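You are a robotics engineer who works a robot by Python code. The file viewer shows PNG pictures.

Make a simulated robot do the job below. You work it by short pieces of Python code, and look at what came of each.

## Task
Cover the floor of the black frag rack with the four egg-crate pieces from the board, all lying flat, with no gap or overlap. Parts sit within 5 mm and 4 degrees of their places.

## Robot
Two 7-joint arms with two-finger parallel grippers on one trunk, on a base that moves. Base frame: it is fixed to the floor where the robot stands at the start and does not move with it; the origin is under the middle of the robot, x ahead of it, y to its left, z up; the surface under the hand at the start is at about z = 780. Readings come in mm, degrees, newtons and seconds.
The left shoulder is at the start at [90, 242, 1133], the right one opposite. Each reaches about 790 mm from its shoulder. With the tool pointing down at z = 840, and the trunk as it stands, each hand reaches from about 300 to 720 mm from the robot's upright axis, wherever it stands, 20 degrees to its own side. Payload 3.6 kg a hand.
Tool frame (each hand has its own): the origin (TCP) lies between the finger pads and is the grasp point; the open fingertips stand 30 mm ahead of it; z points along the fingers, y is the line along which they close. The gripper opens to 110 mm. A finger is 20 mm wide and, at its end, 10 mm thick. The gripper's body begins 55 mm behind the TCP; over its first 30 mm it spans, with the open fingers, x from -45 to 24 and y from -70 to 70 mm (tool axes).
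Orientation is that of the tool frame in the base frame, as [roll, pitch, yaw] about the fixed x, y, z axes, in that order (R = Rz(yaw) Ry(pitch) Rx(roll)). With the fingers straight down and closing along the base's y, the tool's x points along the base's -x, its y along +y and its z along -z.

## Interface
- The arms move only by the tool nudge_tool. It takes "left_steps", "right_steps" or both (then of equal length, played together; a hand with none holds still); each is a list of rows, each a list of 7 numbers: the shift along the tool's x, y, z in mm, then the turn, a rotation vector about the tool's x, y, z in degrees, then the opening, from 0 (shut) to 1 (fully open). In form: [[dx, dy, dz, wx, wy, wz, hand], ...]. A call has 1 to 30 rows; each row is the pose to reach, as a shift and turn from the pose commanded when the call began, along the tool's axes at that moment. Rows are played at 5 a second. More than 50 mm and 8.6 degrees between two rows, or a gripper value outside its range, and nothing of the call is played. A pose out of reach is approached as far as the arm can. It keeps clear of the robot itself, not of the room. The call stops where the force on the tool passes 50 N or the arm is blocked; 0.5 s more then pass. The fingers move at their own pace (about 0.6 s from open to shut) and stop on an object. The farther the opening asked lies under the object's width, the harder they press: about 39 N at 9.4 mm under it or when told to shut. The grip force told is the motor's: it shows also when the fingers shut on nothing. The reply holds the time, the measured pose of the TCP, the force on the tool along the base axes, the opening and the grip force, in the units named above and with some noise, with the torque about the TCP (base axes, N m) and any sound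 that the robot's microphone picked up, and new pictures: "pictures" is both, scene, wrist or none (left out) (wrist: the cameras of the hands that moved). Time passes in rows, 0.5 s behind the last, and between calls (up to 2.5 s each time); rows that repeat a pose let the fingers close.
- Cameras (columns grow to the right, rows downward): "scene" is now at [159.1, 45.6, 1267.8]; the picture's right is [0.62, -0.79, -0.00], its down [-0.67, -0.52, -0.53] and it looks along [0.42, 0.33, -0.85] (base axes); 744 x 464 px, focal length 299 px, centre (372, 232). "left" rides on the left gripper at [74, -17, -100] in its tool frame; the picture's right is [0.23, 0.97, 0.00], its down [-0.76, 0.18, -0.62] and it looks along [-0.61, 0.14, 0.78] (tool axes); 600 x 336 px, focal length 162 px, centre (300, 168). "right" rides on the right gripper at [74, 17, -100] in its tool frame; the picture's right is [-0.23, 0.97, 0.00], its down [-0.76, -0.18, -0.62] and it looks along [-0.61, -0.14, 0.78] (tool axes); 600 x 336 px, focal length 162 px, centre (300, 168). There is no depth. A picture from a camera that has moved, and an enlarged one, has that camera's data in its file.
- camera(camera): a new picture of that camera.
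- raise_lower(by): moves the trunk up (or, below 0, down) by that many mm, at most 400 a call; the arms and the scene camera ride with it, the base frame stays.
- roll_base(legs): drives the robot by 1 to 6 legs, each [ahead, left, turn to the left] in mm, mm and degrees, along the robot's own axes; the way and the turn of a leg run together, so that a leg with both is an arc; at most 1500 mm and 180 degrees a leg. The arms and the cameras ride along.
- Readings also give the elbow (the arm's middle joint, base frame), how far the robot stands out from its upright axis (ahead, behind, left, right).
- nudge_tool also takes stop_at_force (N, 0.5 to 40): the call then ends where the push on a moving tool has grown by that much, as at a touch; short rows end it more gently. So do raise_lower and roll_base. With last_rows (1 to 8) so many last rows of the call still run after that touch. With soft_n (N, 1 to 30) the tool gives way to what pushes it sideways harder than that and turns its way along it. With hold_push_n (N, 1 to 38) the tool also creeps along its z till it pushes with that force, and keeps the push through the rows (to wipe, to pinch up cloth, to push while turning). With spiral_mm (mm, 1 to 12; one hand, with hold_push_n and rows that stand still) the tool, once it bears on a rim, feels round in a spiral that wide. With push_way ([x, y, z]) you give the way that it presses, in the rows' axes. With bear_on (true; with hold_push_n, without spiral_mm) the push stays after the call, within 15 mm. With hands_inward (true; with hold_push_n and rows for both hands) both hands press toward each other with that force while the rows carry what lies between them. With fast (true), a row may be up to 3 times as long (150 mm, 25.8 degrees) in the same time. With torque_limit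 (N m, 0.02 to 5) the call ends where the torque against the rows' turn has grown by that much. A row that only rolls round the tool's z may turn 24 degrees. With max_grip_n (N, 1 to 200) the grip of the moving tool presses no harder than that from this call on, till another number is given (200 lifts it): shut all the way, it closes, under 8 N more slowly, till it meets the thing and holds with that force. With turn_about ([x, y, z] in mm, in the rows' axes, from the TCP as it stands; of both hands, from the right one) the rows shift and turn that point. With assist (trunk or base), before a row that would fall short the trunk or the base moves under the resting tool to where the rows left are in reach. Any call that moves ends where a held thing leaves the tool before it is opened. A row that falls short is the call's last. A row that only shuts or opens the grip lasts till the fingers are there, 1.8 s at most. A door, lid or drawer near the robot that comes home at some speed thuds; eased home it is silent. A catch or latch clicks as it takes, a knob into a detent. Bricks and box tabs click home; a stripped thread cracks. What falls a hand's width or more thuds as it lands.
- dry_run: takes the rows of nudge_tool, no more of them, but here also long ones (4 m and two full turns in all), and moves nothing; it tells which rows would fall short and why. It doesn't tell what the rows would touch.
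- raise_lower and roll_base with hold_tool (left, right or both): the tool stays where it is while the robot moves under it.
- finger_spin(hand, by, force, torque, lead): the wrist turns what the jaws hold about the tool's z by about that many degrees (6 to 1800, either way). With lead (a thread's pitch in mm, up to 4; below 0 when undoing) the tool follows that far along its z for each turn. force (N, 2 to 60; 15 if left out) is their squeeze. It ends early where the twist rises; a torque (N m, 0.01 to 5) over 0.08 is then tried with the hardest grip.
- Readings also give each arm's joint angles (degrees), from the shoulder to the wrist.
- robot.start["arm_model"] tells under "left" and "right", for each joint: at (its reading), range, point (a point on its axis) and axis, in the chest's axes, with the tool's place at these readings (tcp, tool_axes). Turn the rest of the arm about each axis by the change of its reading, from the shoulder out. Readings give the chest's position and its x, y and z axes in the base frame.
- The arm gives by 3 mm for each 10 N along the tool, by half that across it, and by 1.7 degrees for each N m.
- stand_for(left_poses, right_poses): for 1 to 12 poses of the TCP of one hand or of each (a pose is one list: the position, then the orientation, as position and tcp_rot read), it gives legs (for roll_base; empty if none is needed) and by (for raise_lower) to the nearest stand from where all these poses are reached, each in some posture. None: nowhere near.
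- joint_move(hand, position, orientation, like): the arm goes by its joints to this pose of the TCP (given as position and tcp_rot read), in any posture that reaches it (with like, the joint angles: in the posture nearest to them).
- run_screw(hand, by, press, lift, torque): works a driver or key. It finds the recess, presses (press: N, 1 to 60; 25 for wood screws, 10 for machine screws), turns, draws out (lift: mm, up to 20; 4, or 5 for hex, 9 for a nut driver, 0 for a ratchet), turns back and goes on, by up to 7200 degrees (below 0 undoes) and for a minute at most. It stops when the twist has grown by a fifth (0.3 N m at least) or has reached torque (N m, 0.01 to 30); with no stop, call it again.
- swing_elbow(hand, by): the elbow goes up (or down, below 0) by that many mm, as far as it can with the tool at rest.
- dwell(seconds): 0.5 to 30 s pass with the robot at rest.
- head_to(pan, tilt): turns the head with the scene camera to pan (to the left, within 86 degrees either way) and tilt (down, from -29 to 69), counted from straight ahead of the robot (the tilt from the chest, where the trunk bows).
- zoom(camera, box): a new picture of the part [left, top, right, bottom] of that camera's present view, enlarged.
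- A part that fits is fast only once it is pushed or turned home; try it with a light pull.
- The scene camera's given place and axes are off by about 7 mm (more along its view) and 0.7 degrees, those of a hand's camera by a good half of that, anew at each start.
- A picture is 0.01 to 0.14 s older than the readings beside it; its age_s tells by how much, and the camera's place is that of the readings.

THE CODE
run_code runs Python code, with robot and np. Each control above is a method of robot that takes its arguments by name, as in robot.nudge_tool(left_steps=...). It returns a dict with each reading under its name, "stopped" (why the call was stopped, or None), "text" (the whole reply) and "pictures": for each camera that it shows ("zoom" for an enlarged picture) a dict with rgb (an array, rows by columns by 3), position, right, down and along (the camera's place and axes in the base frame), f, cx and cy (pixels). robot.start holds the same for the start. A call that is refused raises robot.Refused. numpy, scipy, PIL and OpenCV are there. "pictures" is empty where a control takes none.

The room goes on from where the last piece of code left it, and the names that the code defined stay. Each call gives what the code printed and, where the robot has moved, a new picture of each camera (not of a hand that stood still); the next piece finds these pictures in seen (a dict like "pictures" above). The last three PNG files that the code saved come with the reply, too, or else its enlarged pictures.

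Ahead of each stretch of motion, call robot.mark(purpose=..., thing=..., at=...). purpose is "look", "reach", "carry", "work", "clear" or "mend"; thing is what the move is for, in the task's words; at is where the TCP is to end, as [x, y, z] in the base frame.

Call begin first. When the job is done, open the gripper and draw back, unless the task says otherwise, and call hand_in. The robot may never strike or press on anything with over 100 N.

Request:
begin()

```text
The code runs in /workdir/runs/start0.
clock: 0.0
left_position: [321.5, 407.6, 1102.6]
left_tcp_rot: [179.8, 0.0, -180.0]
left_force: [-0.5, 0.1, 0.4]
left_wrist_torque: [-0.02, -0.03, 0.01]
left_gripper_width: 109.9
left_grasp_force: 0.0
left_joint angles: [32.2, 133.5, -13.5, 126.0, 157.6, -91.8, 44.9]
left_elbow: [43.7, 473.5, 1339.7]
right_position: [403.4, 80.2, 1095.8]
right_tcp_rot: [179.9, -0.1, 179.9]
right_force: [1.0, 0.1, -0.3]
right_wrist_torque: [0.01, -0.04, 0.01]
right_gripper_width: 109.8
right_grasp_force: 0.0
right_joint angles: [129.2, -1.2, -92.0, 87.2, -96.6, 108.1, -126.8]
right_elbow: [369.9, -204.4, 1277.1]
trunk travel left (down, up): [-250.0, 513.0]
robot x, y, heading: [0.6, 0.7, -0.1]
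stands out: [463.0, 284.0, 548.0, 296.0]
chest position: [71.5, 1.1, 1137.1]
chest axes: [[0.9805, 0.0, -0.1964], [0.0, 1.0, -0.0002], [0.1964, 0.0002, 0.9805]]
head pan, tilt: [38.2, 57.9]
at 0 s; pictures: scene, right, left
```

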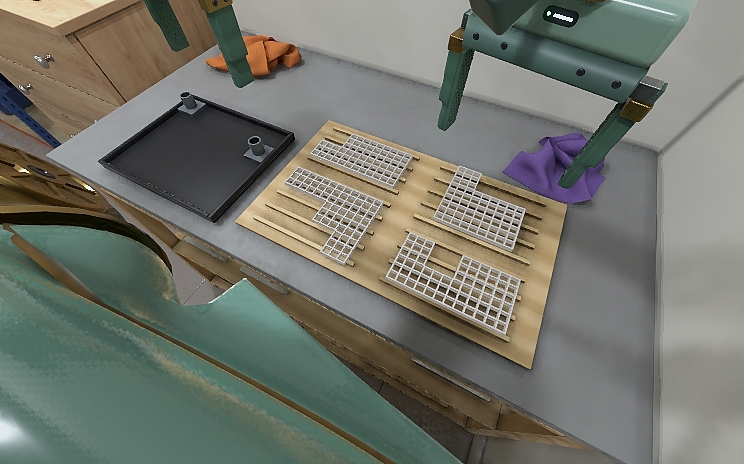

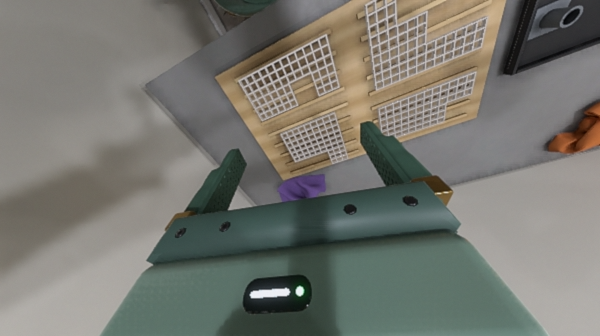

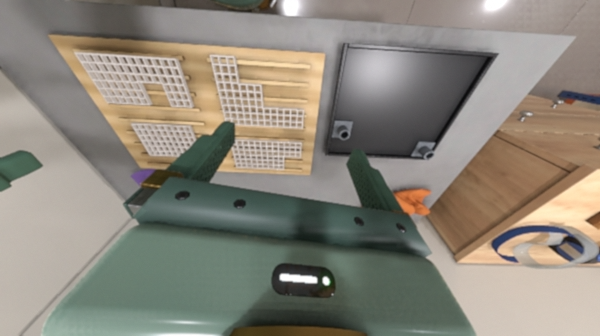

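```python
print(robot.start.keys())
print(robot.start['text'])
for k,v in robot.start['pictures'].items():
    print(k,{a:(b if a!='rgb' else b.shape) for a,b in v.items()})
z1=robot.zoom(camera='scene',box=[80,70,320,240])
z2=robot.zoom(camera='scene',box=[260,110,440,280])
z3=robot.zoom(camera='scene',box=[370,150,570,350])
for z in (z1,z2,z3):
    print({a:(b if a!='rgb' else b.shape) for a,b in z['pictures']['zoom'].items()})
```

```text
dict_keys(['stopped', 'text', 'clock', 'left_position', 'left_tcp_rot', 'left_force', 'left_wrist_torque', 'left_gripper_width', 'left_grasp_force', 'left_joint angles', 'left_elbow', 'right_position', 'right_tcp_rot', 'right_force', 'right_wrist_torque', 'right_gripper_width', 'right_grasp_force', 'right_joint angles', 'right_elbow', 'trunk travel left (down, up)', 'robot x, y, heading', 'stands out', 'chest position', 'chest axes', 'head pan, tilt', 'pictures', 'arm_model'])
clock: 0.0
left_position: [321.5, 407.6, 1102.6]
left_tcp_rot: [179.8, 0.0, -180.0]
left_force: [-0.5, 0.1, 0.4]
left_wrist_torque: [-0.02, -0.03, 0.01]
left_gripper_width: 109.9
left_grasp_force: 0.0
left_joint angles: [32.2, 133.5, -13.5, 126.0, 157.6, -91.8, 44.9]
left_elbow: [43.7, 473.5, 1339.7]
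right_position: [403.4, 80.2, 1095.8]
right_tcp_rot: [179.9, -0.1, 179.9]
right_force: [1.0, 0.1, -0.3]
right_wrist_torque: [0.01, -0.04, 0.01]
right_gripper_width: 109.8
right_grasp_force: 0.0
right_joint angles: [129.2, -1.2, -92.0, 87.2, -96.6, 108.1, -126.8]
right_elbow: [369.9, -204.4, 1277.1]
trunk travel left (down, up): [-250.0, 513.0]
robot x, y, heading: [0.6, 0.7, -0.1]
stands out: [463.0, 284.0, 548.0, 296.0]
chest position: [71.5, 1.1, 1137.1]
chest axes: [[0.9805, 0.0, -0.1964], [0.0, 1.0, -0.0002], [0.1964, 0.0002, 0.9805]]
head pan, tilt: [38.2, 57.9]
scene {'position': array([ 159.1,   45.6, 1267.8]), 'right': array([ 6.187e-01, -7.857e-01, -1.000e-04]), 'down': array([-0.6661, -0.5244, -0.5305]), 'along': array([ 0.4167,  0.3283, -0.8477]), 'f': 298.7, 'cx': 372.0, 'cy': 232.0, 'age_s': 0.024, 'rgb': (464, 744, 3)}
right {'position': array([ 330.7,   97.5, 1197. ]), 'right': array([ 2.286e-01,  9.735e-01, -3.000e-04]), 'down': array([ 0.7619, -0.1787,  0.6226]), 'along': array([ 0.6061, -0.1426, -0.7825]), 'f': 162.2, 'cx': 300.0, 'cy': 168.0, 'age_s': 0.018, 'rgb': (336, 600, 3)}
left {'position': array([ 247. ,  390.6, 1202.2]), 'right': array([-0.2266,  0.974 ,  0.0011]), 'down': array([0.7609, 0.1762, 0.6246]), 'along': array([ 0.6082,  0.1423, -0.7809]), 'f': 162.2, 'cx': 300.0, 'cy': 168.0, 'age_s': 0.04, 'rgb': (336, 600, 3)}
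{'position': array([ 159.1,   45.6, 1267.8]), 'right': array([ 6.187e-01, -7.857e-01, -1.000e-04]), 'down': array([-0.6661, -0.5244, -0.5305]), 'along': array([ 0.4167,  0.3283, -0.8477]), 'f': 815.2, 'cx': 841.5, 'cy': 442.2, 'age_s': 0.024, 'rgb': (464, 744, 3)}
{'position': array([ 159.1,   45.6, 1267.8]), 'right': array([ 6.187e-01, -7.857e-01, -1.000e-04]), 'down': array([-0.6661, -0.5244, -0.5305]), 'along': array([ 0.4167,  0.3283, -0.8477]), 'f': 815.2, 'cx': 432.0, 'cy': 333.0, 'age_s': 0.024, 'rgb': (464, 744, 3)}
{'position': array([ 159.1,   45.6, 1267.8]), 'right': array([ 6.187e-01, -7.857e-01, -1.000e-04]), 'down': array([-0.6661, -0.5244, -0.5305]), 'along': array([ 0.4167,  0.3283, -0.8477]), 'f': 692.9, 'cx': 144.6, 'cy': 190.2, 'age_s': 0.024, 'rgb': (464, 744, 3)}
at 0 s; pictures: 002_zoom.png, 003_zoom.png, 004_zoom.png
```

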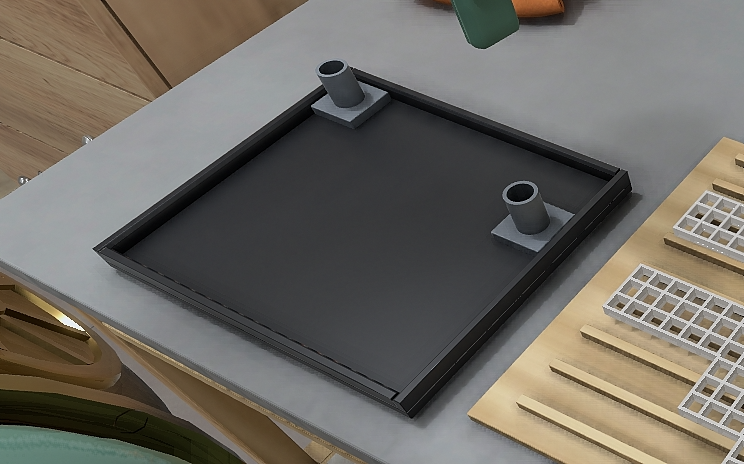

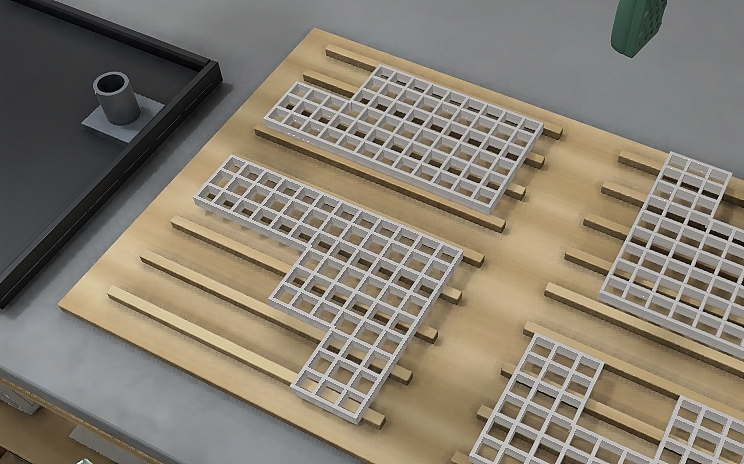

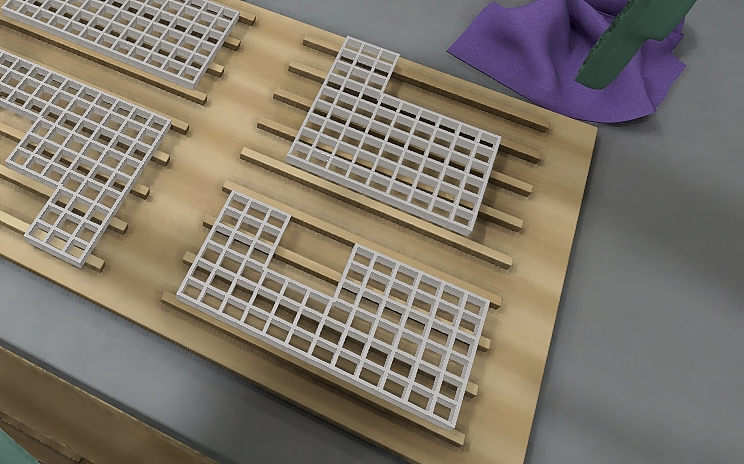

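```python
import cv2, numpy as np
from PIL import Image, ImageDraw
from scipy.spatial.transform import Rotation as Rot
def proj(p,P):
    P=np.asarray(P,float); d=P-p['position']
    z=d@p['along']
    return np.stack([p['cx']+p['f']*(d@p['right'])/z, p['cy']+p['f']*(d@p['down'])/z],-1), z
def ray(p,u,v):
    d=p['along']+p['right']*(u-p['cx'])/p['f']+p['down']*(v-p['cy'])/p['f']
    return d/np.linalg.norm(d)
def onz(p,u,v,z):
    d=ray(p,u,v); return p['position']+d*(z-p['position'][2])/d[2]
def ortho(ps,z,x0,x1,y0,y1,s=2.0):
    # picture: up=+x, left=+y
    H=int((x1-x0)*s);W=int((y1-y0)*s)
    X=x1-(np.arange(H)+.5)/s; Y=y1-(np.arange(W)+.5)/s
    G=np.stack(list(np.meshgrid(X,Y,indexing='ij'))+[np.full((H,W),float(z))],-1)
    out=np.zeros((H,W,3),np.uint8); best=np.full((H,W),-1.0)
    if isinstance(ps,dict): ps=[ps]
    for p in ps:
        uv,zz=proj(p,G); h,w=p['rgb'].shape[:2]
        m=np.minimum(np.minimum(uv[...,0],w-uv[...,0]),np.minimum(uv[...,1],h-uv[...,1]))
        m[zz<=0]=-1
        im=cv2.remap(np.ascontiguousarray(p['rgb']),(uv[...,0]-.5).astype(np.float32),(uv[...,1]-.5).astype(np.float32),cv2.INTER_CUBIC)
        k=(m>best)&(m>0); out[k]=im[k]; best[k]=m[k]
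    return out
def grid(im,x0,x1,y0,y1,s,step=50):
    I=Image.fromarray(im); d=ImageDraw.Draw(I)
    for x in range(int(np.ceil(x0/step)*step),int(x1),step):
        r=(x1-x)*s; d.line([(0,r),(12,r)],fill=(255,0,0)); d.text((14,r-5),str(x),fill=(255,255,0))
        for y in range(int(np.ceil(y0/step)*step),int(y1),step):
            c=(y1-y)*s; d.line([(c-2,r),(c+2,r)],fill=(255,0,0)); d.line([(c,r-2),(c,r+2)],fill=(255,0,0))
    for y in range(int(np.ceil(y0/step)*step),int(y1),step):
        c=(y1-y)*s; d.line([(c,0),(c,12)],fill=(255,0,0)); d.text((c-8,14),str(y),fill=(255,255,0))
    return I
def tiles(cam,box,w=124,h=77.33,ov=0.8):
    out=[]
    l,t,r,b=box
    nx=max(1,int(np.ceil((r-l-w)/(w*ov)))+1); ny=max(1,int(np.ceil((b-t-h)/(h*ov)))+1)
    for a in np.linspace(l,max(l,r-w),nx):
        for c in np.linspace(t,max(t,b-h),ny):
            out.append(robot.zoom(camera=cam,box=[int(a),int(c),int(a+w),int(c+h)])['pictures']['zoom'])
    return out
T0=tiles('scene',[85,80,580,380])
print(len(T0))
im=ortho(T0,795,200,620,-120,700,1.8)
grid(im,200,620,-120,700,1.8).save('o1.png')
```

```text
25
at 0 s; pictures: o1.png
```

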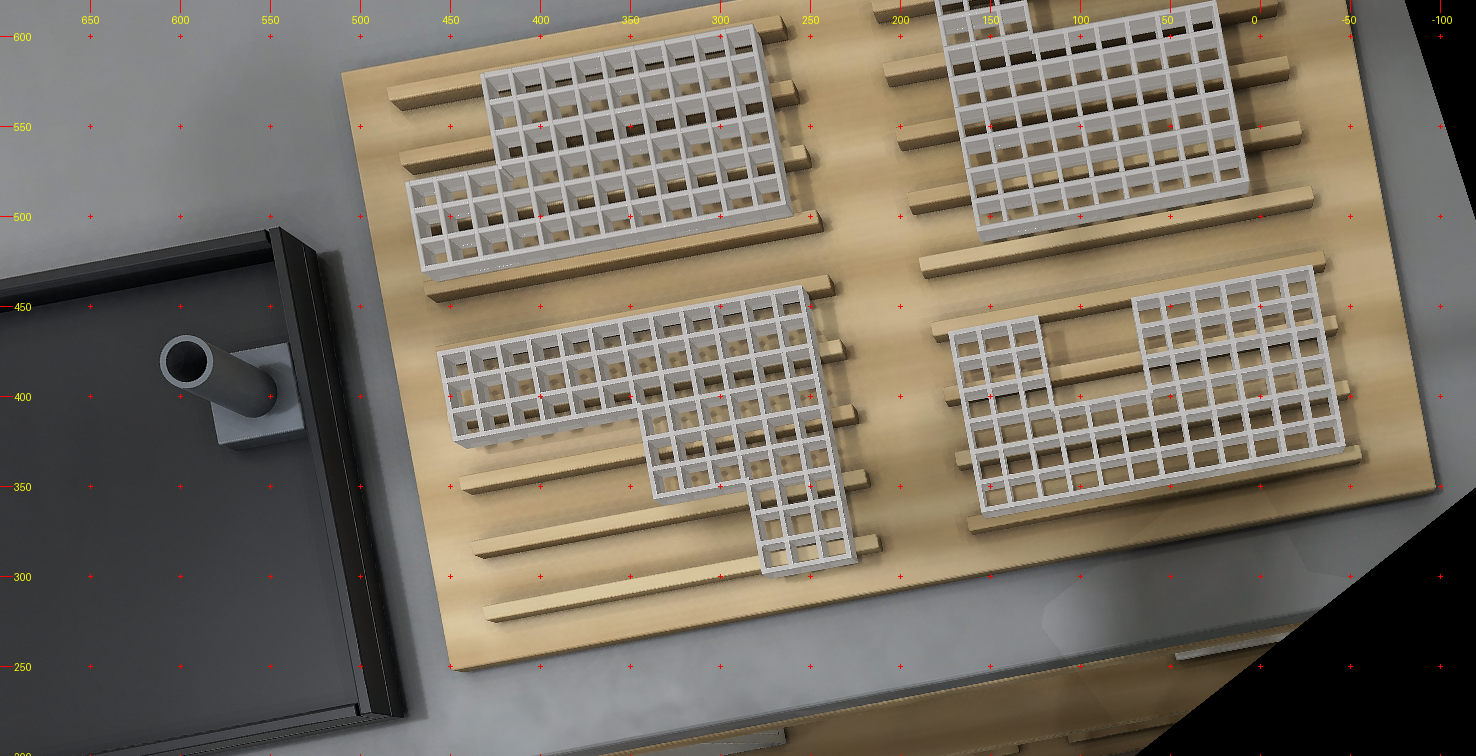

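```python
im=ortho(T0,795,120,720,-130,850,1.5)
grid(im,120,720,-130,850,1.5).save('o1.png')
TL=tiles('left',[40,20,510,190],w=120,h=67.2)
TR=tiles('right',[220,0,600,190],w=120,h=67.2)
im=ortho(TL,795,120,720,-130,850,1.5)
grid(im,120,720,-130,850,1.5).save('o2.png')
im=ortho(TR,795,120,720,-130,850,1.5)
grid(im,120,720,-130,850,1.5).save('o3.png')
```

```text
at 0 s; pictures: o1.png, o2.png, o3.png
```

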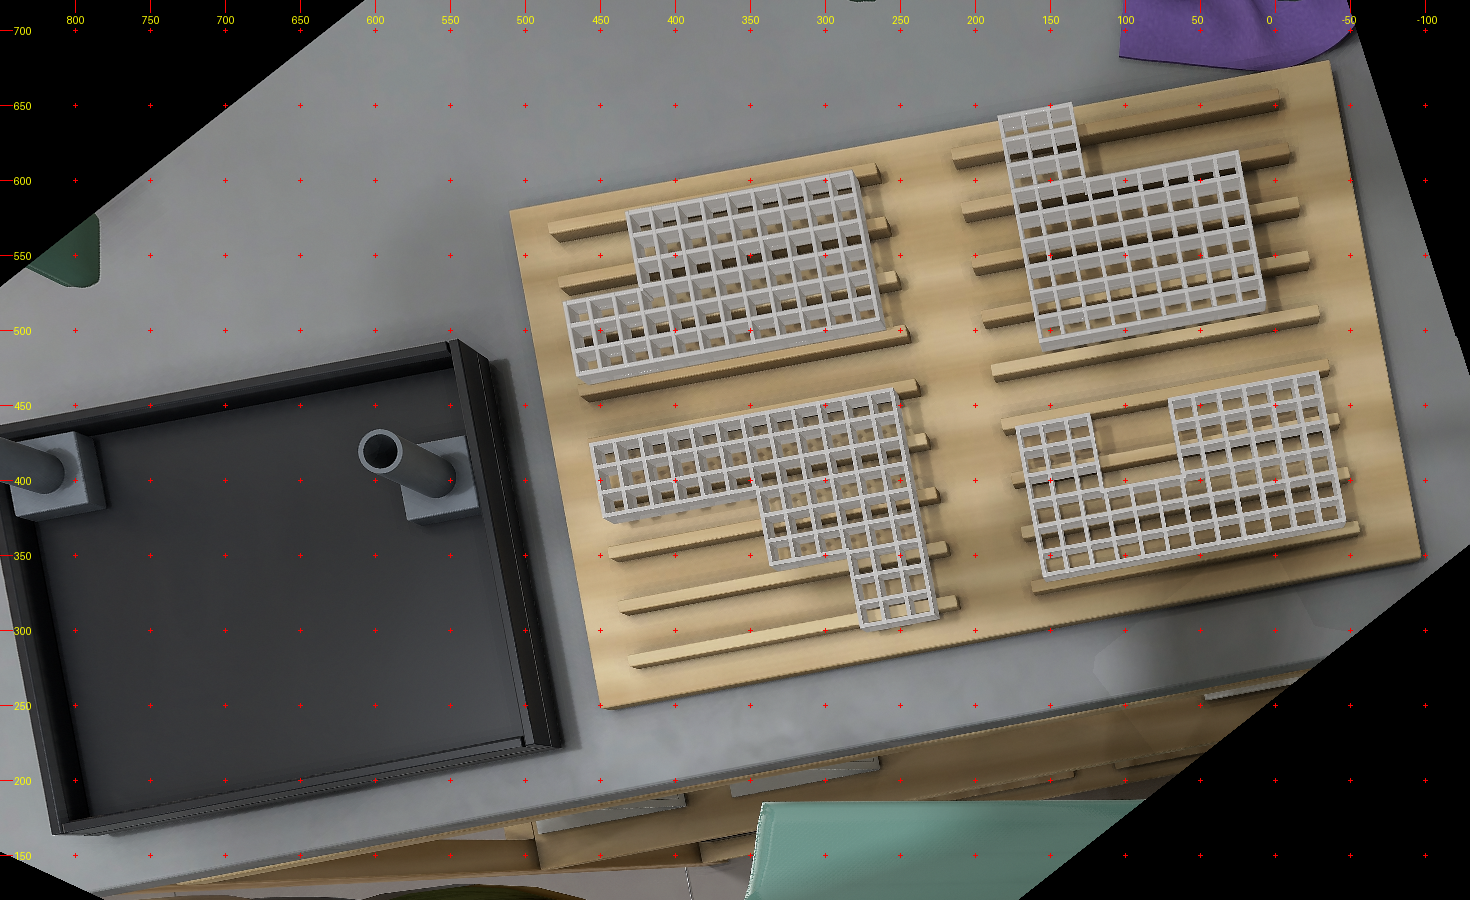

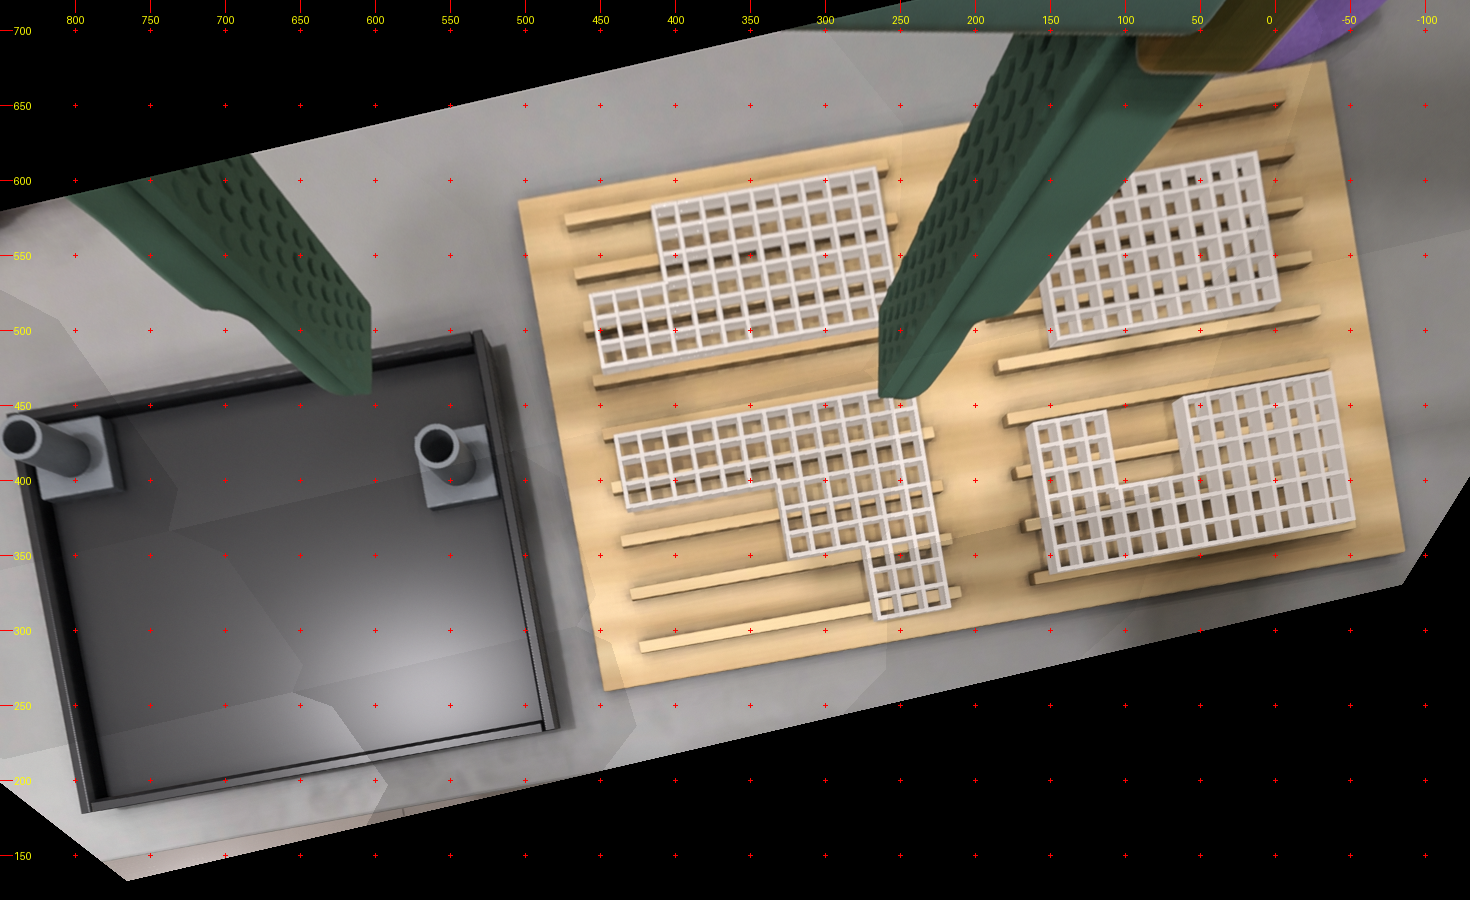

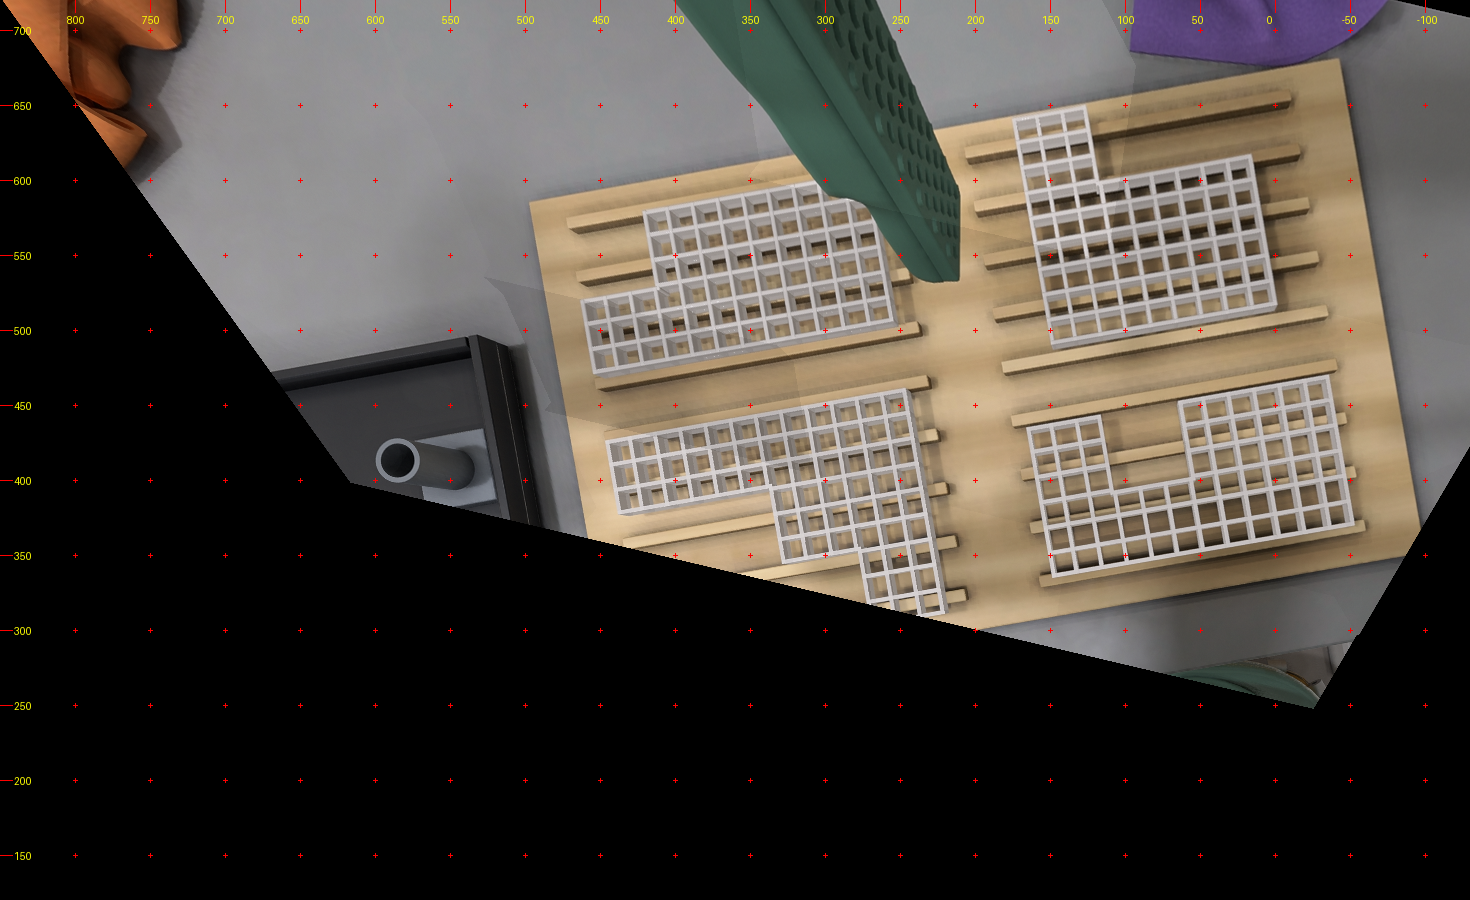

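```python
S={'A':[".XXX","XXXX"],'B':["X..","XXX","XXX"],'C':["XXXX","..XX","...X"],'D':["X.XX","XXXX"]}
def arr(s): return np.array([[c=='X' for c in r] for r in s])
free=np.ones((5,6),bool); free[0,0]=False; free[1,5]=False
pl={}
for n,s in S.items():
    pl[n]=[]
    for fl in (0,1):
        for k in range(4):
            a=arr(s); a=a[:,::-1] if fl else a; a=np.rot90(a,k)
            for r in range(6-a.shape[0]):
                for c in range(7-a.shape[1]):
                    m=np.zeros((5,6),bool); m[r:r+a.shape[0],c:c+a.shape[1]]=a
                    if not (m&~free).any(): pl[n].append((fl,k,r,c,m))
def rec(i,used,ch):
    if i==4:
        g=np.full((5,6),'#')
        for n,p in zip('ABCD',ch): g[p[4]]=n
        print([(n,p[:4]) for n,p in zip('ABCD',ch)]); print('\n'.join(''.join(r) for r in g)); return
    for p in pl['ABCD'[i]]:
        if not (p[4]&used).any(): rec(i+1,used|p[4],ch+[p])
rec(0,np.zeros((5,6),bool),[])
import json
print(robot.start['arm_model'])
za=robot.zoom(camera='scene',box=[310,215,372,275])
zb=robot.zoom(camera='scene',box=[225,120,305,175])
zc=robot.zoom(camera='scene',box=[170,180,250,235])
```

```text
[('A', (0, 3, 1, 0)), ('B', (0, 2, 0, 1)), ('C', (0, 2, 2, 2)), ('D', (0, 3, 0, 4))]
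#BBBDD
ABBBD#
AACBDD
AACCDD
AACCCC
{'left': {'at': [32.2, 133.54, -13.54, 125.98, 157.6, -91.78, 44.93], 'range': [[-66.0, 170.0], [-23.0, 147.0], [-147.0, 147.0], [2.0, 144.0], [-164.0, 164.0], [-164.0, 164.0], [-172.0, 172.0]], 'point': [[19.4, 173.4, 0.2], [19.4, 241.5, 0.2], [-15.0, 309.3, 54.8], [-68.6, 472.3, 193.0], [26.4, 464.9, 209.6], [213.3, 407.1, 202.0], [224.2, 407.2, 148.1]], 'axis': [[0.0, -1.0, -0.0002], [0.846, -0.0001, 0.5332], [0.3674, -0.7247, -0.5829], [0.1777, 0.6699, -0.7209], [-0.9546, 0.2953, 0.0391], [-0.6986, -0.6134, 0.3683], [-0.198, -0.0013, 0.9802]], 'slides': [False, False, False, False, False, False, False], 'tcp': [250.9, 407.4, 15.7], 'tool_axes': [[-0.9802, 0.0004, -0.198], [0.0002, 1.0, 0.0014], [0.198, 0.0013, -0.9802]]}, 'right': {'at': [129.17, -1.16, -91.98, 87.2, -96.58, 108.05, -126.85], 'range': [[-66.0, 170.0], [-23.0, 147.0], [-147.0, 147.0], [2.0, 144.0], [-164.0, 164.0], [-164.0, 164.0], [-172.0, 172.0]], 'point': [[19.4, -173.9, 0.1], [19.4, -242.0, 0.1], [92.0, -240.1, 59.3], [261.3, -206.6, 196.1], [288.0, -115.3, 213.8], [296.6, 80.3, 212.2], [307.3, 80.4, 158.3]], 'axis': [[0.0, -1.0, -0.0002], [0.632, 0.0002, -0.7749], [0.7748, 0.0201, 0.6319], [-0.6322, 0.0343, 0.7741], [0.044, 0.999, -0.0083], [-0.5807, 0.521, -0.6256], [0.196, 0.001, -0.9806]], 'slides': [False, False, False, False, False, False, False], 'tcp': [333.8, 80.5, 25.9], 'tool_axes': [[-0.9806, 0.0017, -0.196], [0.0014, 1.0, 0.0013], [0.196, 0.001, -0.9806]]}}
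at 0 s; pictures: 061_zoom.png, 062_zoom.png, 063_zoom.png
```

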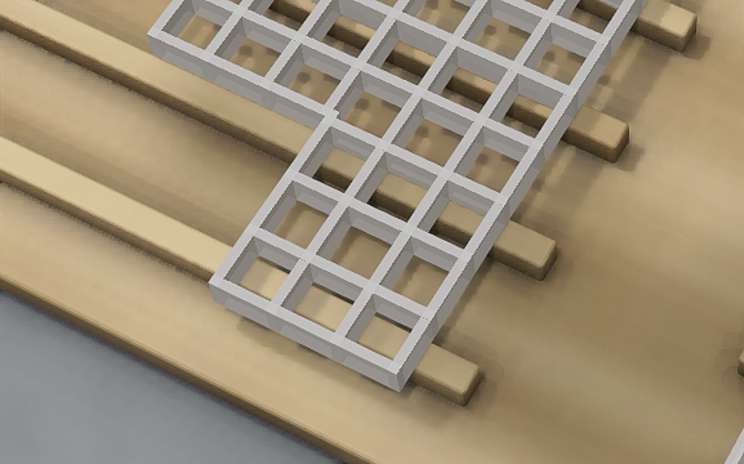

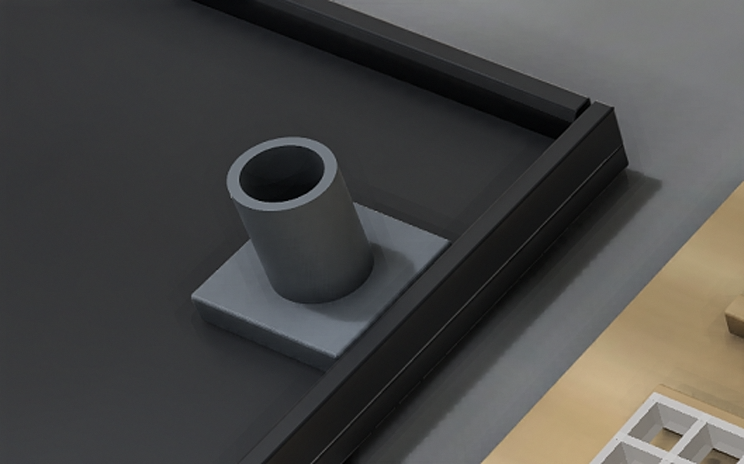

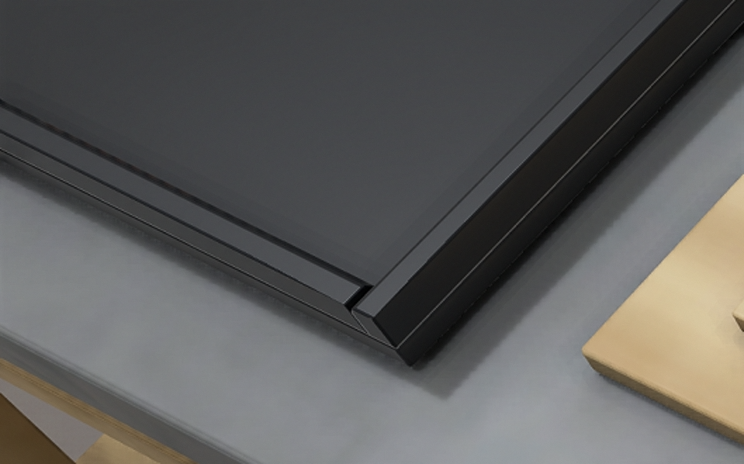

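```python
def orthoF(ps,z,o,th,u0,u1,v0,v1,s=4.0):
    # frame at o, turned by th (deg); picture up=+u, left=+v
    H=int((u1-u0)*s);W=int((v1-v0)*s)
    U=u1-(np.arange(H)+.5)/s; V=v1-(np.arange(W)+.5)/s
    U,V=np.meshgrid(U,V,indexing='ij'); c,sn=np.cos(np.radians(th)),np.sin(np.radians(th))
    G=np.stack([o[0]+c*U-sn*V,o[1]+sn*U+c*V,np.full((H,W),float(z))],-1)
    out=np.zeros((H,W,3),np.uint8); best=np.full((H,W),-1.0)
    if isinstance(ps,dict): ps=[ps]
    for p in ps:
        uv,zz=proj(p,G); h,w=p['rgb'].shape[:2]
        m=np.minimum(np.minimum(uv[...,0],w-uv[...,0]),np.minimum(uv[...,1],h-uv[...,1]))
        m[zz<=0]=-1
        k=(m>best)&(m>0)
        if not k.any(): continue
        im=cv2.remap(np.ascontiguousarray(p['rgb']),(uv[...,0]-.5).astype(np.float32),(uv[...,1]-.5).astype(np.float32),cv2.INTER_CUBIC)
        out[k]=im[k]; best[k]=m[k]
    return out
im=orthoF(T0,802,(0,0),10.2,340,480,-130,110,6)
grid(im,340,480,-130,110,6,step=10).save('o1.png')
f1=robot.zoom(camera='left',box=[160,110,280,190])['pictures']['zoom']
f2=robot.zoom(camera='left',box=[320,135,420,200])['pictures']['zoom']
f3=robot.zoom(camera='scene',box=[410,60,500,140])['pictures']['zoom']
f4=robot.zoom(camera='scene',box=[540,130,630,200])['pictures']['zoom']
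Image.fromarray(np.hstack([f1['rgb'],f2['rgb']])).save('o2.png')
Image.fromarray(np.hstack([f3['rgb'],f4['rgb']])).save('o3.png')
```

```text
at 0 s; pictures: o1.png, o2.png, o3.png
```

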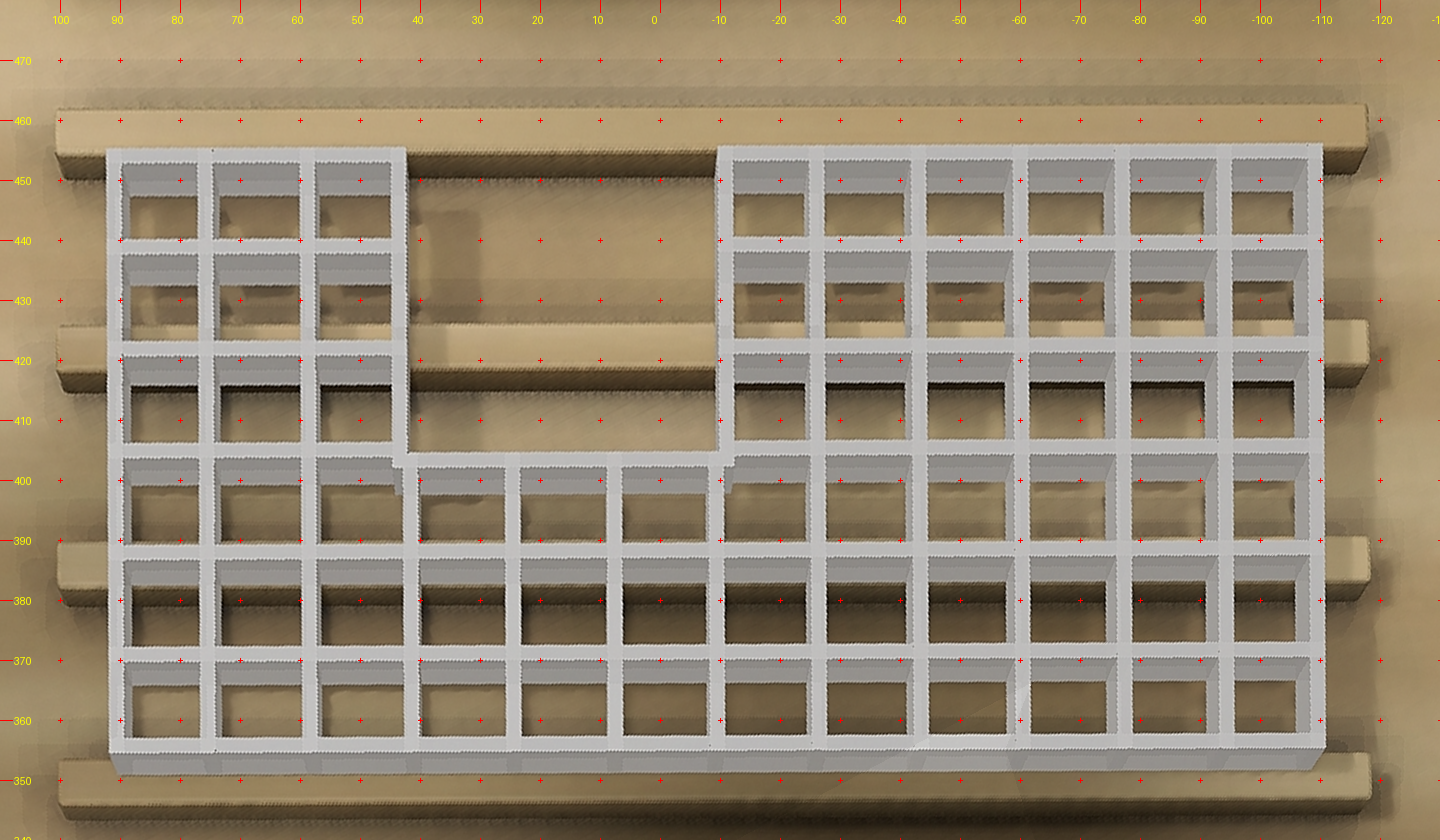

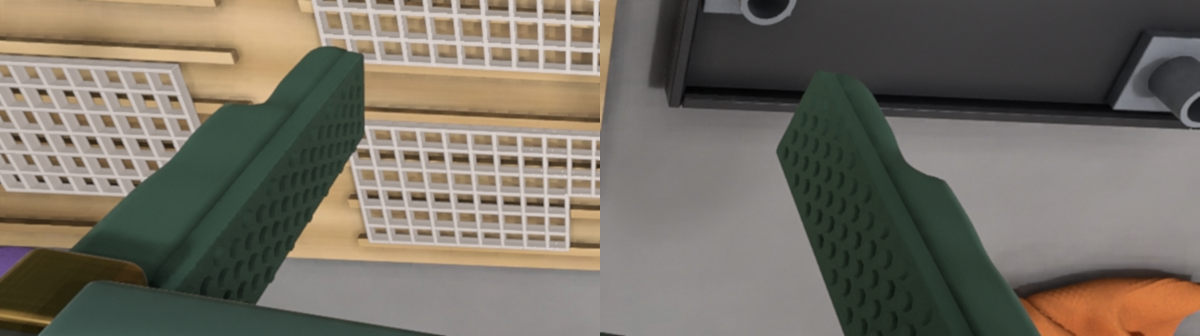

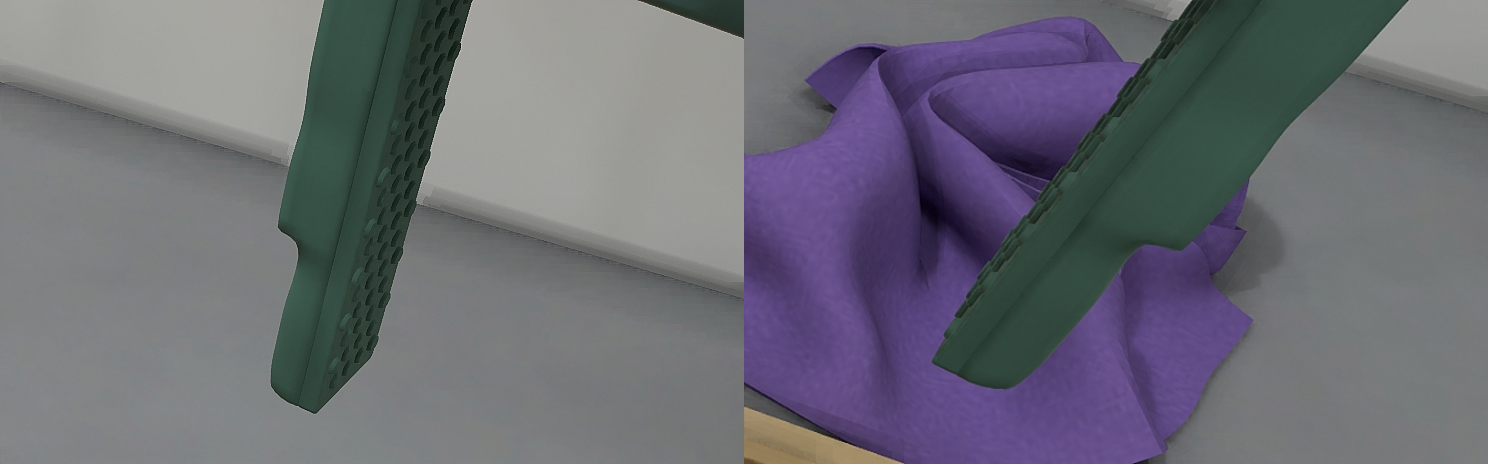

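```python
from scipy.optimize import least_squares
from scipy.ndimage import map_coordinates, gaussian_filter1d
def Rc(p):
    M=np.stack([p['right'],p['down'],p['along']],1); U_,_,V_=np.linalg.svd(M); return U_@V_
def corr(p,c):
    R=Rc(p); R2=R@Rot.from_rotvec(np.radians(c[3:6])).as_matrix()
    q=dict(p); q['position']=p['position']+R@np.asarray(c[:3]); q['right'],q['down'],q['along']=R2[:,0],R2[:,1],R2[:,2]; return q
az=np.radians(13.15); ti=np.radians(38.58)
def Ttc(hand):
    s=1 if hand=='left' else -1
    r=np.array([s*np.sin(az),np.cos(az),0]); al=np.array([-np.sin(ti)*np.cos(az),s*np.sin(ti)*np.sin(az),np.cos(ti)])
    return np.stack([r,np.cross(al,r),al],1), np.array([74.,-s*17.2,-100])
def toolpose(p,hand='left'):
    Rt,t=Ttc(hand); R=Rc(p)@Rt.T; return R,p['position']-R@t
for h in ('left','right'):
    R,t=toolpose(robot.start['pictures'][h],h); print(t.round(2),Rot.from_matrix(R).as_euler('xyz',degrees=True).round(2))
R,t=toolpose(f1)
for f in (f1,f2):
    print(proj(f,[t+R@np.array([a,b,30]) for a in (10,-10) for b in (-55,55)])[0].round(1))
# piece model: local frame a (up in board picture) , b (left); origin = far-left corner of the bounding lattice
def segs(n):
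    m=np.kron(arr(S[n]),np.ones((3,3)))>0; H,W=m.shape; M=np.pad(m,1); out=[]
    for i in range(H+1):
        for j in range(W):
            a,b=M[i,j+1],M[i+1,j+1]   # above, below
            if a or b: out.append((0,-i,-(j+.5),0 if (a and b) else (1 if a else -1)))
    for j in range(W+1):
        for i in range(H):
            a,b=M[i+1,j],M[i+1,j+1]   # left, right
            if a or b: out.append((1,-j,-(i+.5),0 if (a and b) else (1 if a else -1)))
    return np.array(out)  # axis, lattice coord across, lattice coord along, inward sign
SG={n:segs(n) for n in S}
GP=dict(p=17.0,e=1.95,w=2.4)   # pitch, inset of border wall's middle, wall
def Rz(d): return Rot.from_euler('z',d,degrees=True).as_matrix()
def P2(x,y,z,yaw): return (Rz(yaw),np.array([x,y,z],float))
def sample(ps,P,ch=2):
    # P: (n,...,3) ; choose best tile for each leading index
    n=P.shape[0]; best=np.full(n,2.0); val=np.zeros(P.shape[:-1]); idx=np.full(n,-1)
    for k,p in enumerate(ps):
        uv,zz=proj(p,P); h,w=p['rgb'].shape[:2]
        m=np.minimum(np.minimum(uv[...,0],w-uv[...,0]),np.minimum(uv[...,1],h-uv[...,1])).reshape(n,-1).min(1)
        m[(zz.reshape(n,-1)<=0).any(1)]=-1
        s=m>best
        if s.any():
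            im=p['rgb'][...,ch].astype(float) if ch is not None else p['rgb'].astype(float).mean(2)
            val[s]=map_coordinates(im,[uv[s][...,1]-.5,uv[s][...,0]-.5],order=1); best[s]=m[s]; idx[s]=k
    return val,idx
def measure(ps,n,pose,rng=3.0,minc=6):
    # ps: corrected pictures. gives rows: axis, lattice, inward, world point on the wall's middle, contrast, width
    sg=SG[n]; R,t=pose; p,e,w=GP['p'],GP['e'],GP['w']; st=0.1
    o=np.arange(-(rng+w),rng+w+1e-6,st); l=np.linspace(-2.5,2.5,7)
    c=sg[:,1]*p+sg[:,3]*e; al=sg[:,2]*p
    A=c[:,None,None]+o[None,:,None]+0*l[None,None,:]; B=al[:,None,None]+0*o[None,:,None]+l[None,None,:]
    ax=(sg[:,0]==0)[:,None,None]
    L=np.stack([np.where(ax,A,B),np.where(ax,B,A),0*A],-1)
    val,idx=sample(ps,L@R.T+t); pr=val.mean(2)
    g=gaussian_filter1d(pr,2.0,axis=1,order=1)/st; out=[]; hw=int(round(w/2/st))
    for i in range(len(sg)):
        if idx[i]<0: continue
        gi=g[i]; ks=np.arange(hw+6,len(o)-hw-6)
        sc=np.sqrt(np.maximum(gi[ks-hw],0)*np.maximum(-gi[ks+hw],0)); k=ks[sc.argmax()]
        if sc.max()<minc: continue
        def pk(y,k0):
            j=k0-5+y[k0-5:k0+6].argmax(); d=y[j-1]-2*y[j]+y[j+1]
            return o[j]+(st*np.clip(.5*(y[j-1]-y[j+1])/d,-1,1) if d<0 else 0)
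        a,b=pk(gi,k-hw),pk(-gi,k+hw); m=(a+b)/2+c[i]
        Lp=np.array([m,al[i],0]) if sg[i,0]==0 else np.array([al[i],m,0])
        out.append([sg[i,0],sg[i,1],sg[i,3],*(R@Lp+t),sc.max(),b-a,pr[i,k]])
    return np.array(out).reshape(-1,9)
def fitplane(ps,n,q,z,its=(5,3,1.5,1.0),freez=False):
    # q: x,y,yaw ; pose in a level plane, z optionally free
    q=np.array([q[0],q[1],z,q[2]],float); cp=ps[0]['position']
    for rng in its:
        M=measure(ps,n,P2(*q),rng); D=M[:,3:6]-cp
        def res(x):
            zz=x[2] if freez else z
            W=cp+D*((zz-cp[2])/D[:,2])[:,None]; L=(W-[x[0],x[1],zz])@Rz(x[3])
            return np.r_[np.where(M[:,0]==0,L[:,0],L[:,1])-(M[:,1]*GP['p']+M[:,2]*GP['e']),1e-3*(x[2]-z)]
        r=least_squares(res,q,loss='soft_l1' if rng>2 else 'cauchy',f_scale=0.4); q=r.x
    return q,M,r.fun[:-1]
def px2w(c,r): return np.array([720-r/1.5,850-c/1.5])
def rescale(xy,cp,z0,z1): return cp[:2]+(xy-cp[:2])*(cp[2]-z1)/(cp[2]-z0)
# near-right top corners read from the z=795 views
cor={'scene':{'A':(879,319),'B':(1265,299),'C':(938,615),'D':(1345,521)},
     'left':{'A':(903,316),'B':(1280,300),'C':(951,607),'D':(1355,519)},
     'right':{'A':(893,320),'B':(1276,305),'C':(946,613),'D':(1353,525)}}
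TT={'scene':T0,'left':TL,'right':TR}; F0={}
for cam in TT:
    for n in 'ABCD':
        a=arr(S[n]); xy=rescale(px2w(*cor[cam][n]),TT[cam][0]['position'],795,802)
        o=xy+(Rz(10.2)@np.array([a.shape[0]*51-.7,a.shape[1]*51-.7,0]))[:2]
        q,M,r=fitplane(TT[cam],n,[*o,10.2],802,freez=True); F0[cam,n]=(q,M,r)
        print(cam,n,q.round(2),len(M),len(SG[n]),np.median(abs(r)).round(3),(abs(r)<.5).mean().round(2),np.median(M[:,7]).round(2))
```

```text
[ 321.12  407.86 1102.3 ] [1.7992e+02 6.0000e-02 1.7994e+02]
[ 404.55   80.21 1096.9 ] [-1.8000e+02 -7.0000e-02  1.7993e+02]
[[377.   46.7]
 [887.9 155.4]
 [377.3 133.3]
 [850.1 225.7]]
[[-380.5  -71.8]
 [ 248.3   62.1]
 [-380.2   34.9]
 [ 201.7  148.6]]
scene A [564.09 478.48 801.92  10.42] 144 144 0.042 1.0 2.69
scene B [636.53 183.9  801.6   10.47] 144 144 0.056 1.0 2.63
scene C [420.82 451.67 802.39  10.46] 147 147 0.044 1.0 2.57
scene D [432.25 172.15 801.94  10.45] 147 147 0.054 1.0 2.57
left A [573.5  467.   796.38   9.85] 142 144 0.113 0.99 2.76
left B [642.86 172.15 795.94   9.74] 108 144 0.132 0.94 2.89
left C [430.75 441.66 794.72   9.77] 146 147 0.07 1.0 2.7
left D [439.21 161.78 793.73   9.8 ] 147 147 0.114 0.99 2.72
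right A [569.81 471.53 796.6   10.01] 138 144 0.06 1.0 2.68
right B [638.81 175.64 798.83   9.95] 144 144 0.088 0.99 2.77
right C [426.38 446.14 796.62   9.88] 141 147 0.071 1.0 2.63
right D [434.48 166.   799.     9.87] 147 147 0.063 1.0 2.68
at 0 s; pictures: none, as the robot has not moved
```

```python
def crop(p,u,v,r=30,k=6):
    M=np.array([[k,0,-(u-r)*k+ (k-1)/2],[0,k,-(v-r)*k+(k-1)/2]],float)
    im=cv2.warpAffine(np.ascontiguousarray(p['rgb']),M,(2*r*k,2*r*k),flags=cv2.INTER_CUBIC)
    im=(255*(im/255.)**0.7).astype(np.uint8)
    I=Image.fromarray(im); d=ImageDraw.Draw(I)
    for a in range(int(np.ceil((u-r)/10)*10),int(u+r),10):
        d.text(((a-u+r)*k-8,0),str(a),fill=(255,0,0))
        for b in range(int(np.ceil((v-r)/10)*10),int(v+r),10):
            x,y=(a-u+r)*k,(b-v+r)*k; d.point([(x,y),(x+1,y),(x-1,y),(x,y+1),(x,y-1)],fill=(255,0,0))
    for b in range(int(np.ceil((v-r)/10)*10),int(v+r),10): d.text((0,(b-v+r)*k-5),str(b),fill=(255,0,0))
    return np.array(I)
Image.fromarray(np.vstack([np.hstack([crop(f1,355,60),crop(f1,360,135),crop(f2,225,78),crop(f2,185,150)]),
   np.hstack([crop(f3,315,405),crop(f3,368,355),crop(f4,195,358),crop(f4,230,295)])])).save('o1.png')
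g1=robot.zoom(camera='right',box=[180,135,280,191])['pictures']['zoom']
g2=robot.zoom(camera='right',box=[325,110,425,166])['pictures']['zoom']
f5=robot.zoom(camera='scene',box=[140,20,264,97])['pictures']['zoom']
Image.fromarray(np.hstack([g1['rgb'],g2['rgb']])).save('o2.png')
Image.fromarray(f5['rgb']).save('o3.png')
print(f1['f'],f2['f'],f3['f'],f5['f'])
RR,tR=toolpose(g1,'right'); RL,tL=toolpose(f1,'left')
for f,(R,t) in ((g1,(RR,tR)),(g2,(RR,tR)),(f3,(RR,tR)),(f4,(RR,tR)),(f5,(RL,tL))):
    print(proj(f,[t+R@np.array([a,b,30]) for a in (10,-10) for b in (-55,55)])[0].round(1).tolist())
```

```text
681.2 838.4 1732.3 1792.0
[[360.1, 72.1], [1089.9, -83.3], [414.1, 172.4], [1089.5, 40.5]]
[[-509.9, 222.1], [219.9, 66.7], [-455.9, 322.4], [219.5, 190.5]]
[[960.7, 736.0], [328.5, 431.8], [1007.1, 658.8], [386.7, 372.0]]
[[183.1, 377.1], [-539.4, 29.5], [236.1, 288.9], [-472.9, -38.9]]
[[591.6, 411.6], [247.7, 213.3], [676.9, 362.2], [332.4, 173.0]]
at 0 s; pictures: o1.png, o2.png, o3.png
```

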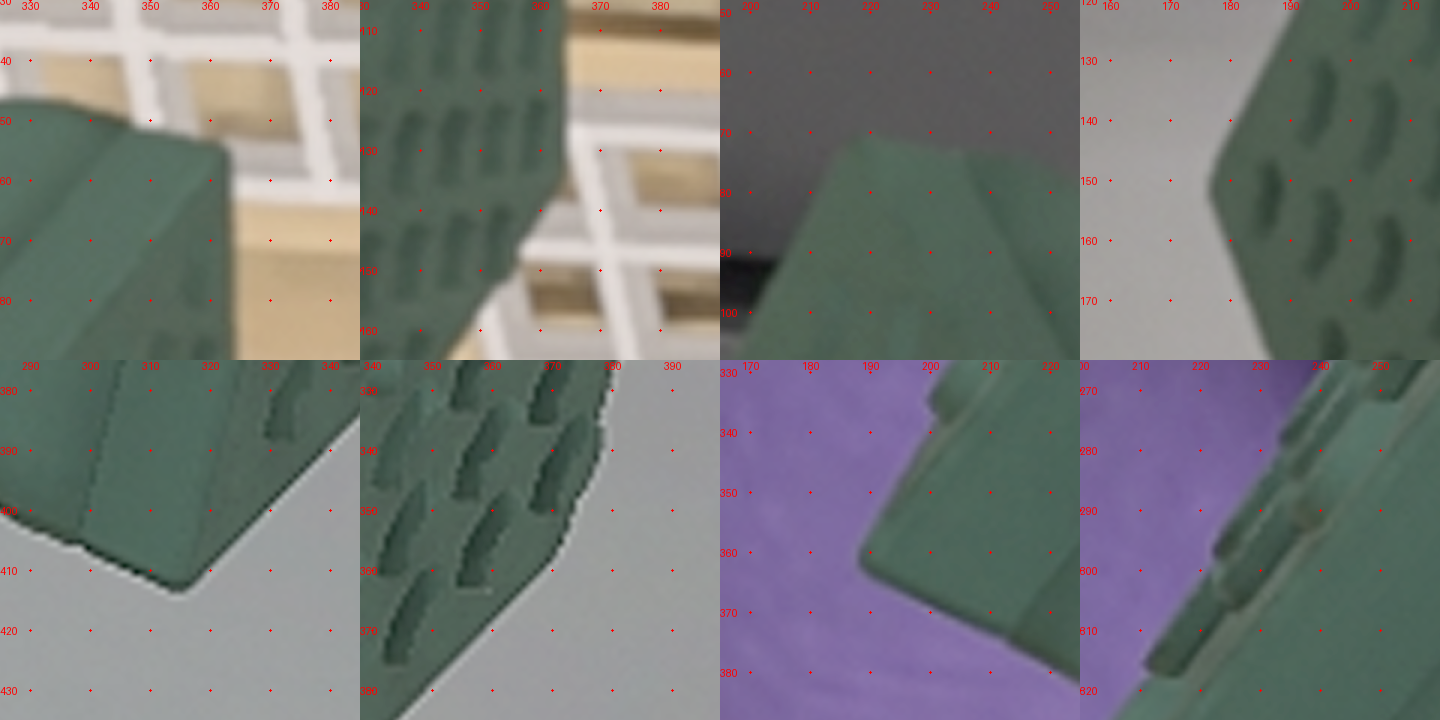

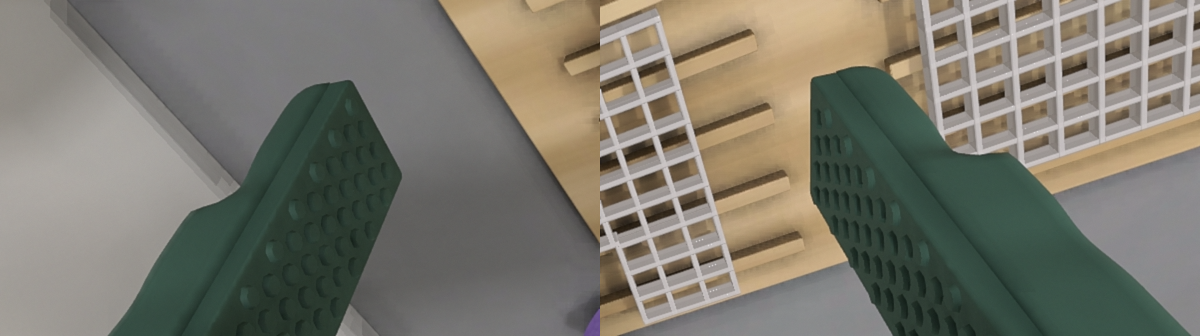

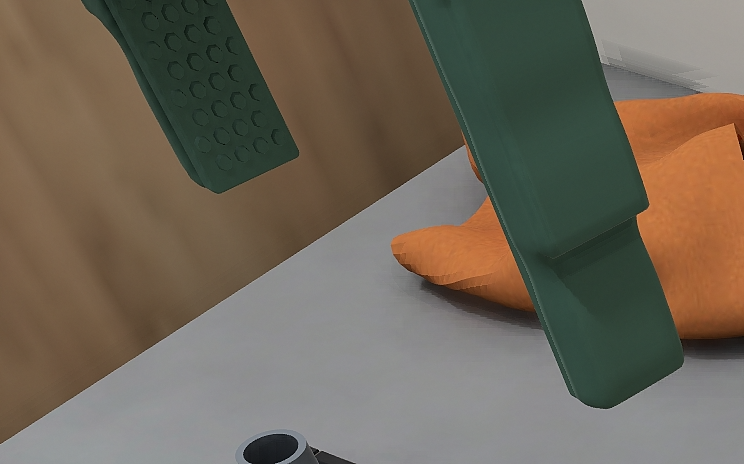

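```python
Image.fromarray(np.vstack([np.hstack([crop(g1,345,88),crop(g1,395,175),crop(g2,218,80),crop(g2,215,195)]),
   np.hstack([crop(f5,218,188),crop(f5,295,153),crop(f5,580,395),crop(f5,675,360)])])).save('o1.png')
```

```text
at 0 s; pictures: o1.png
```

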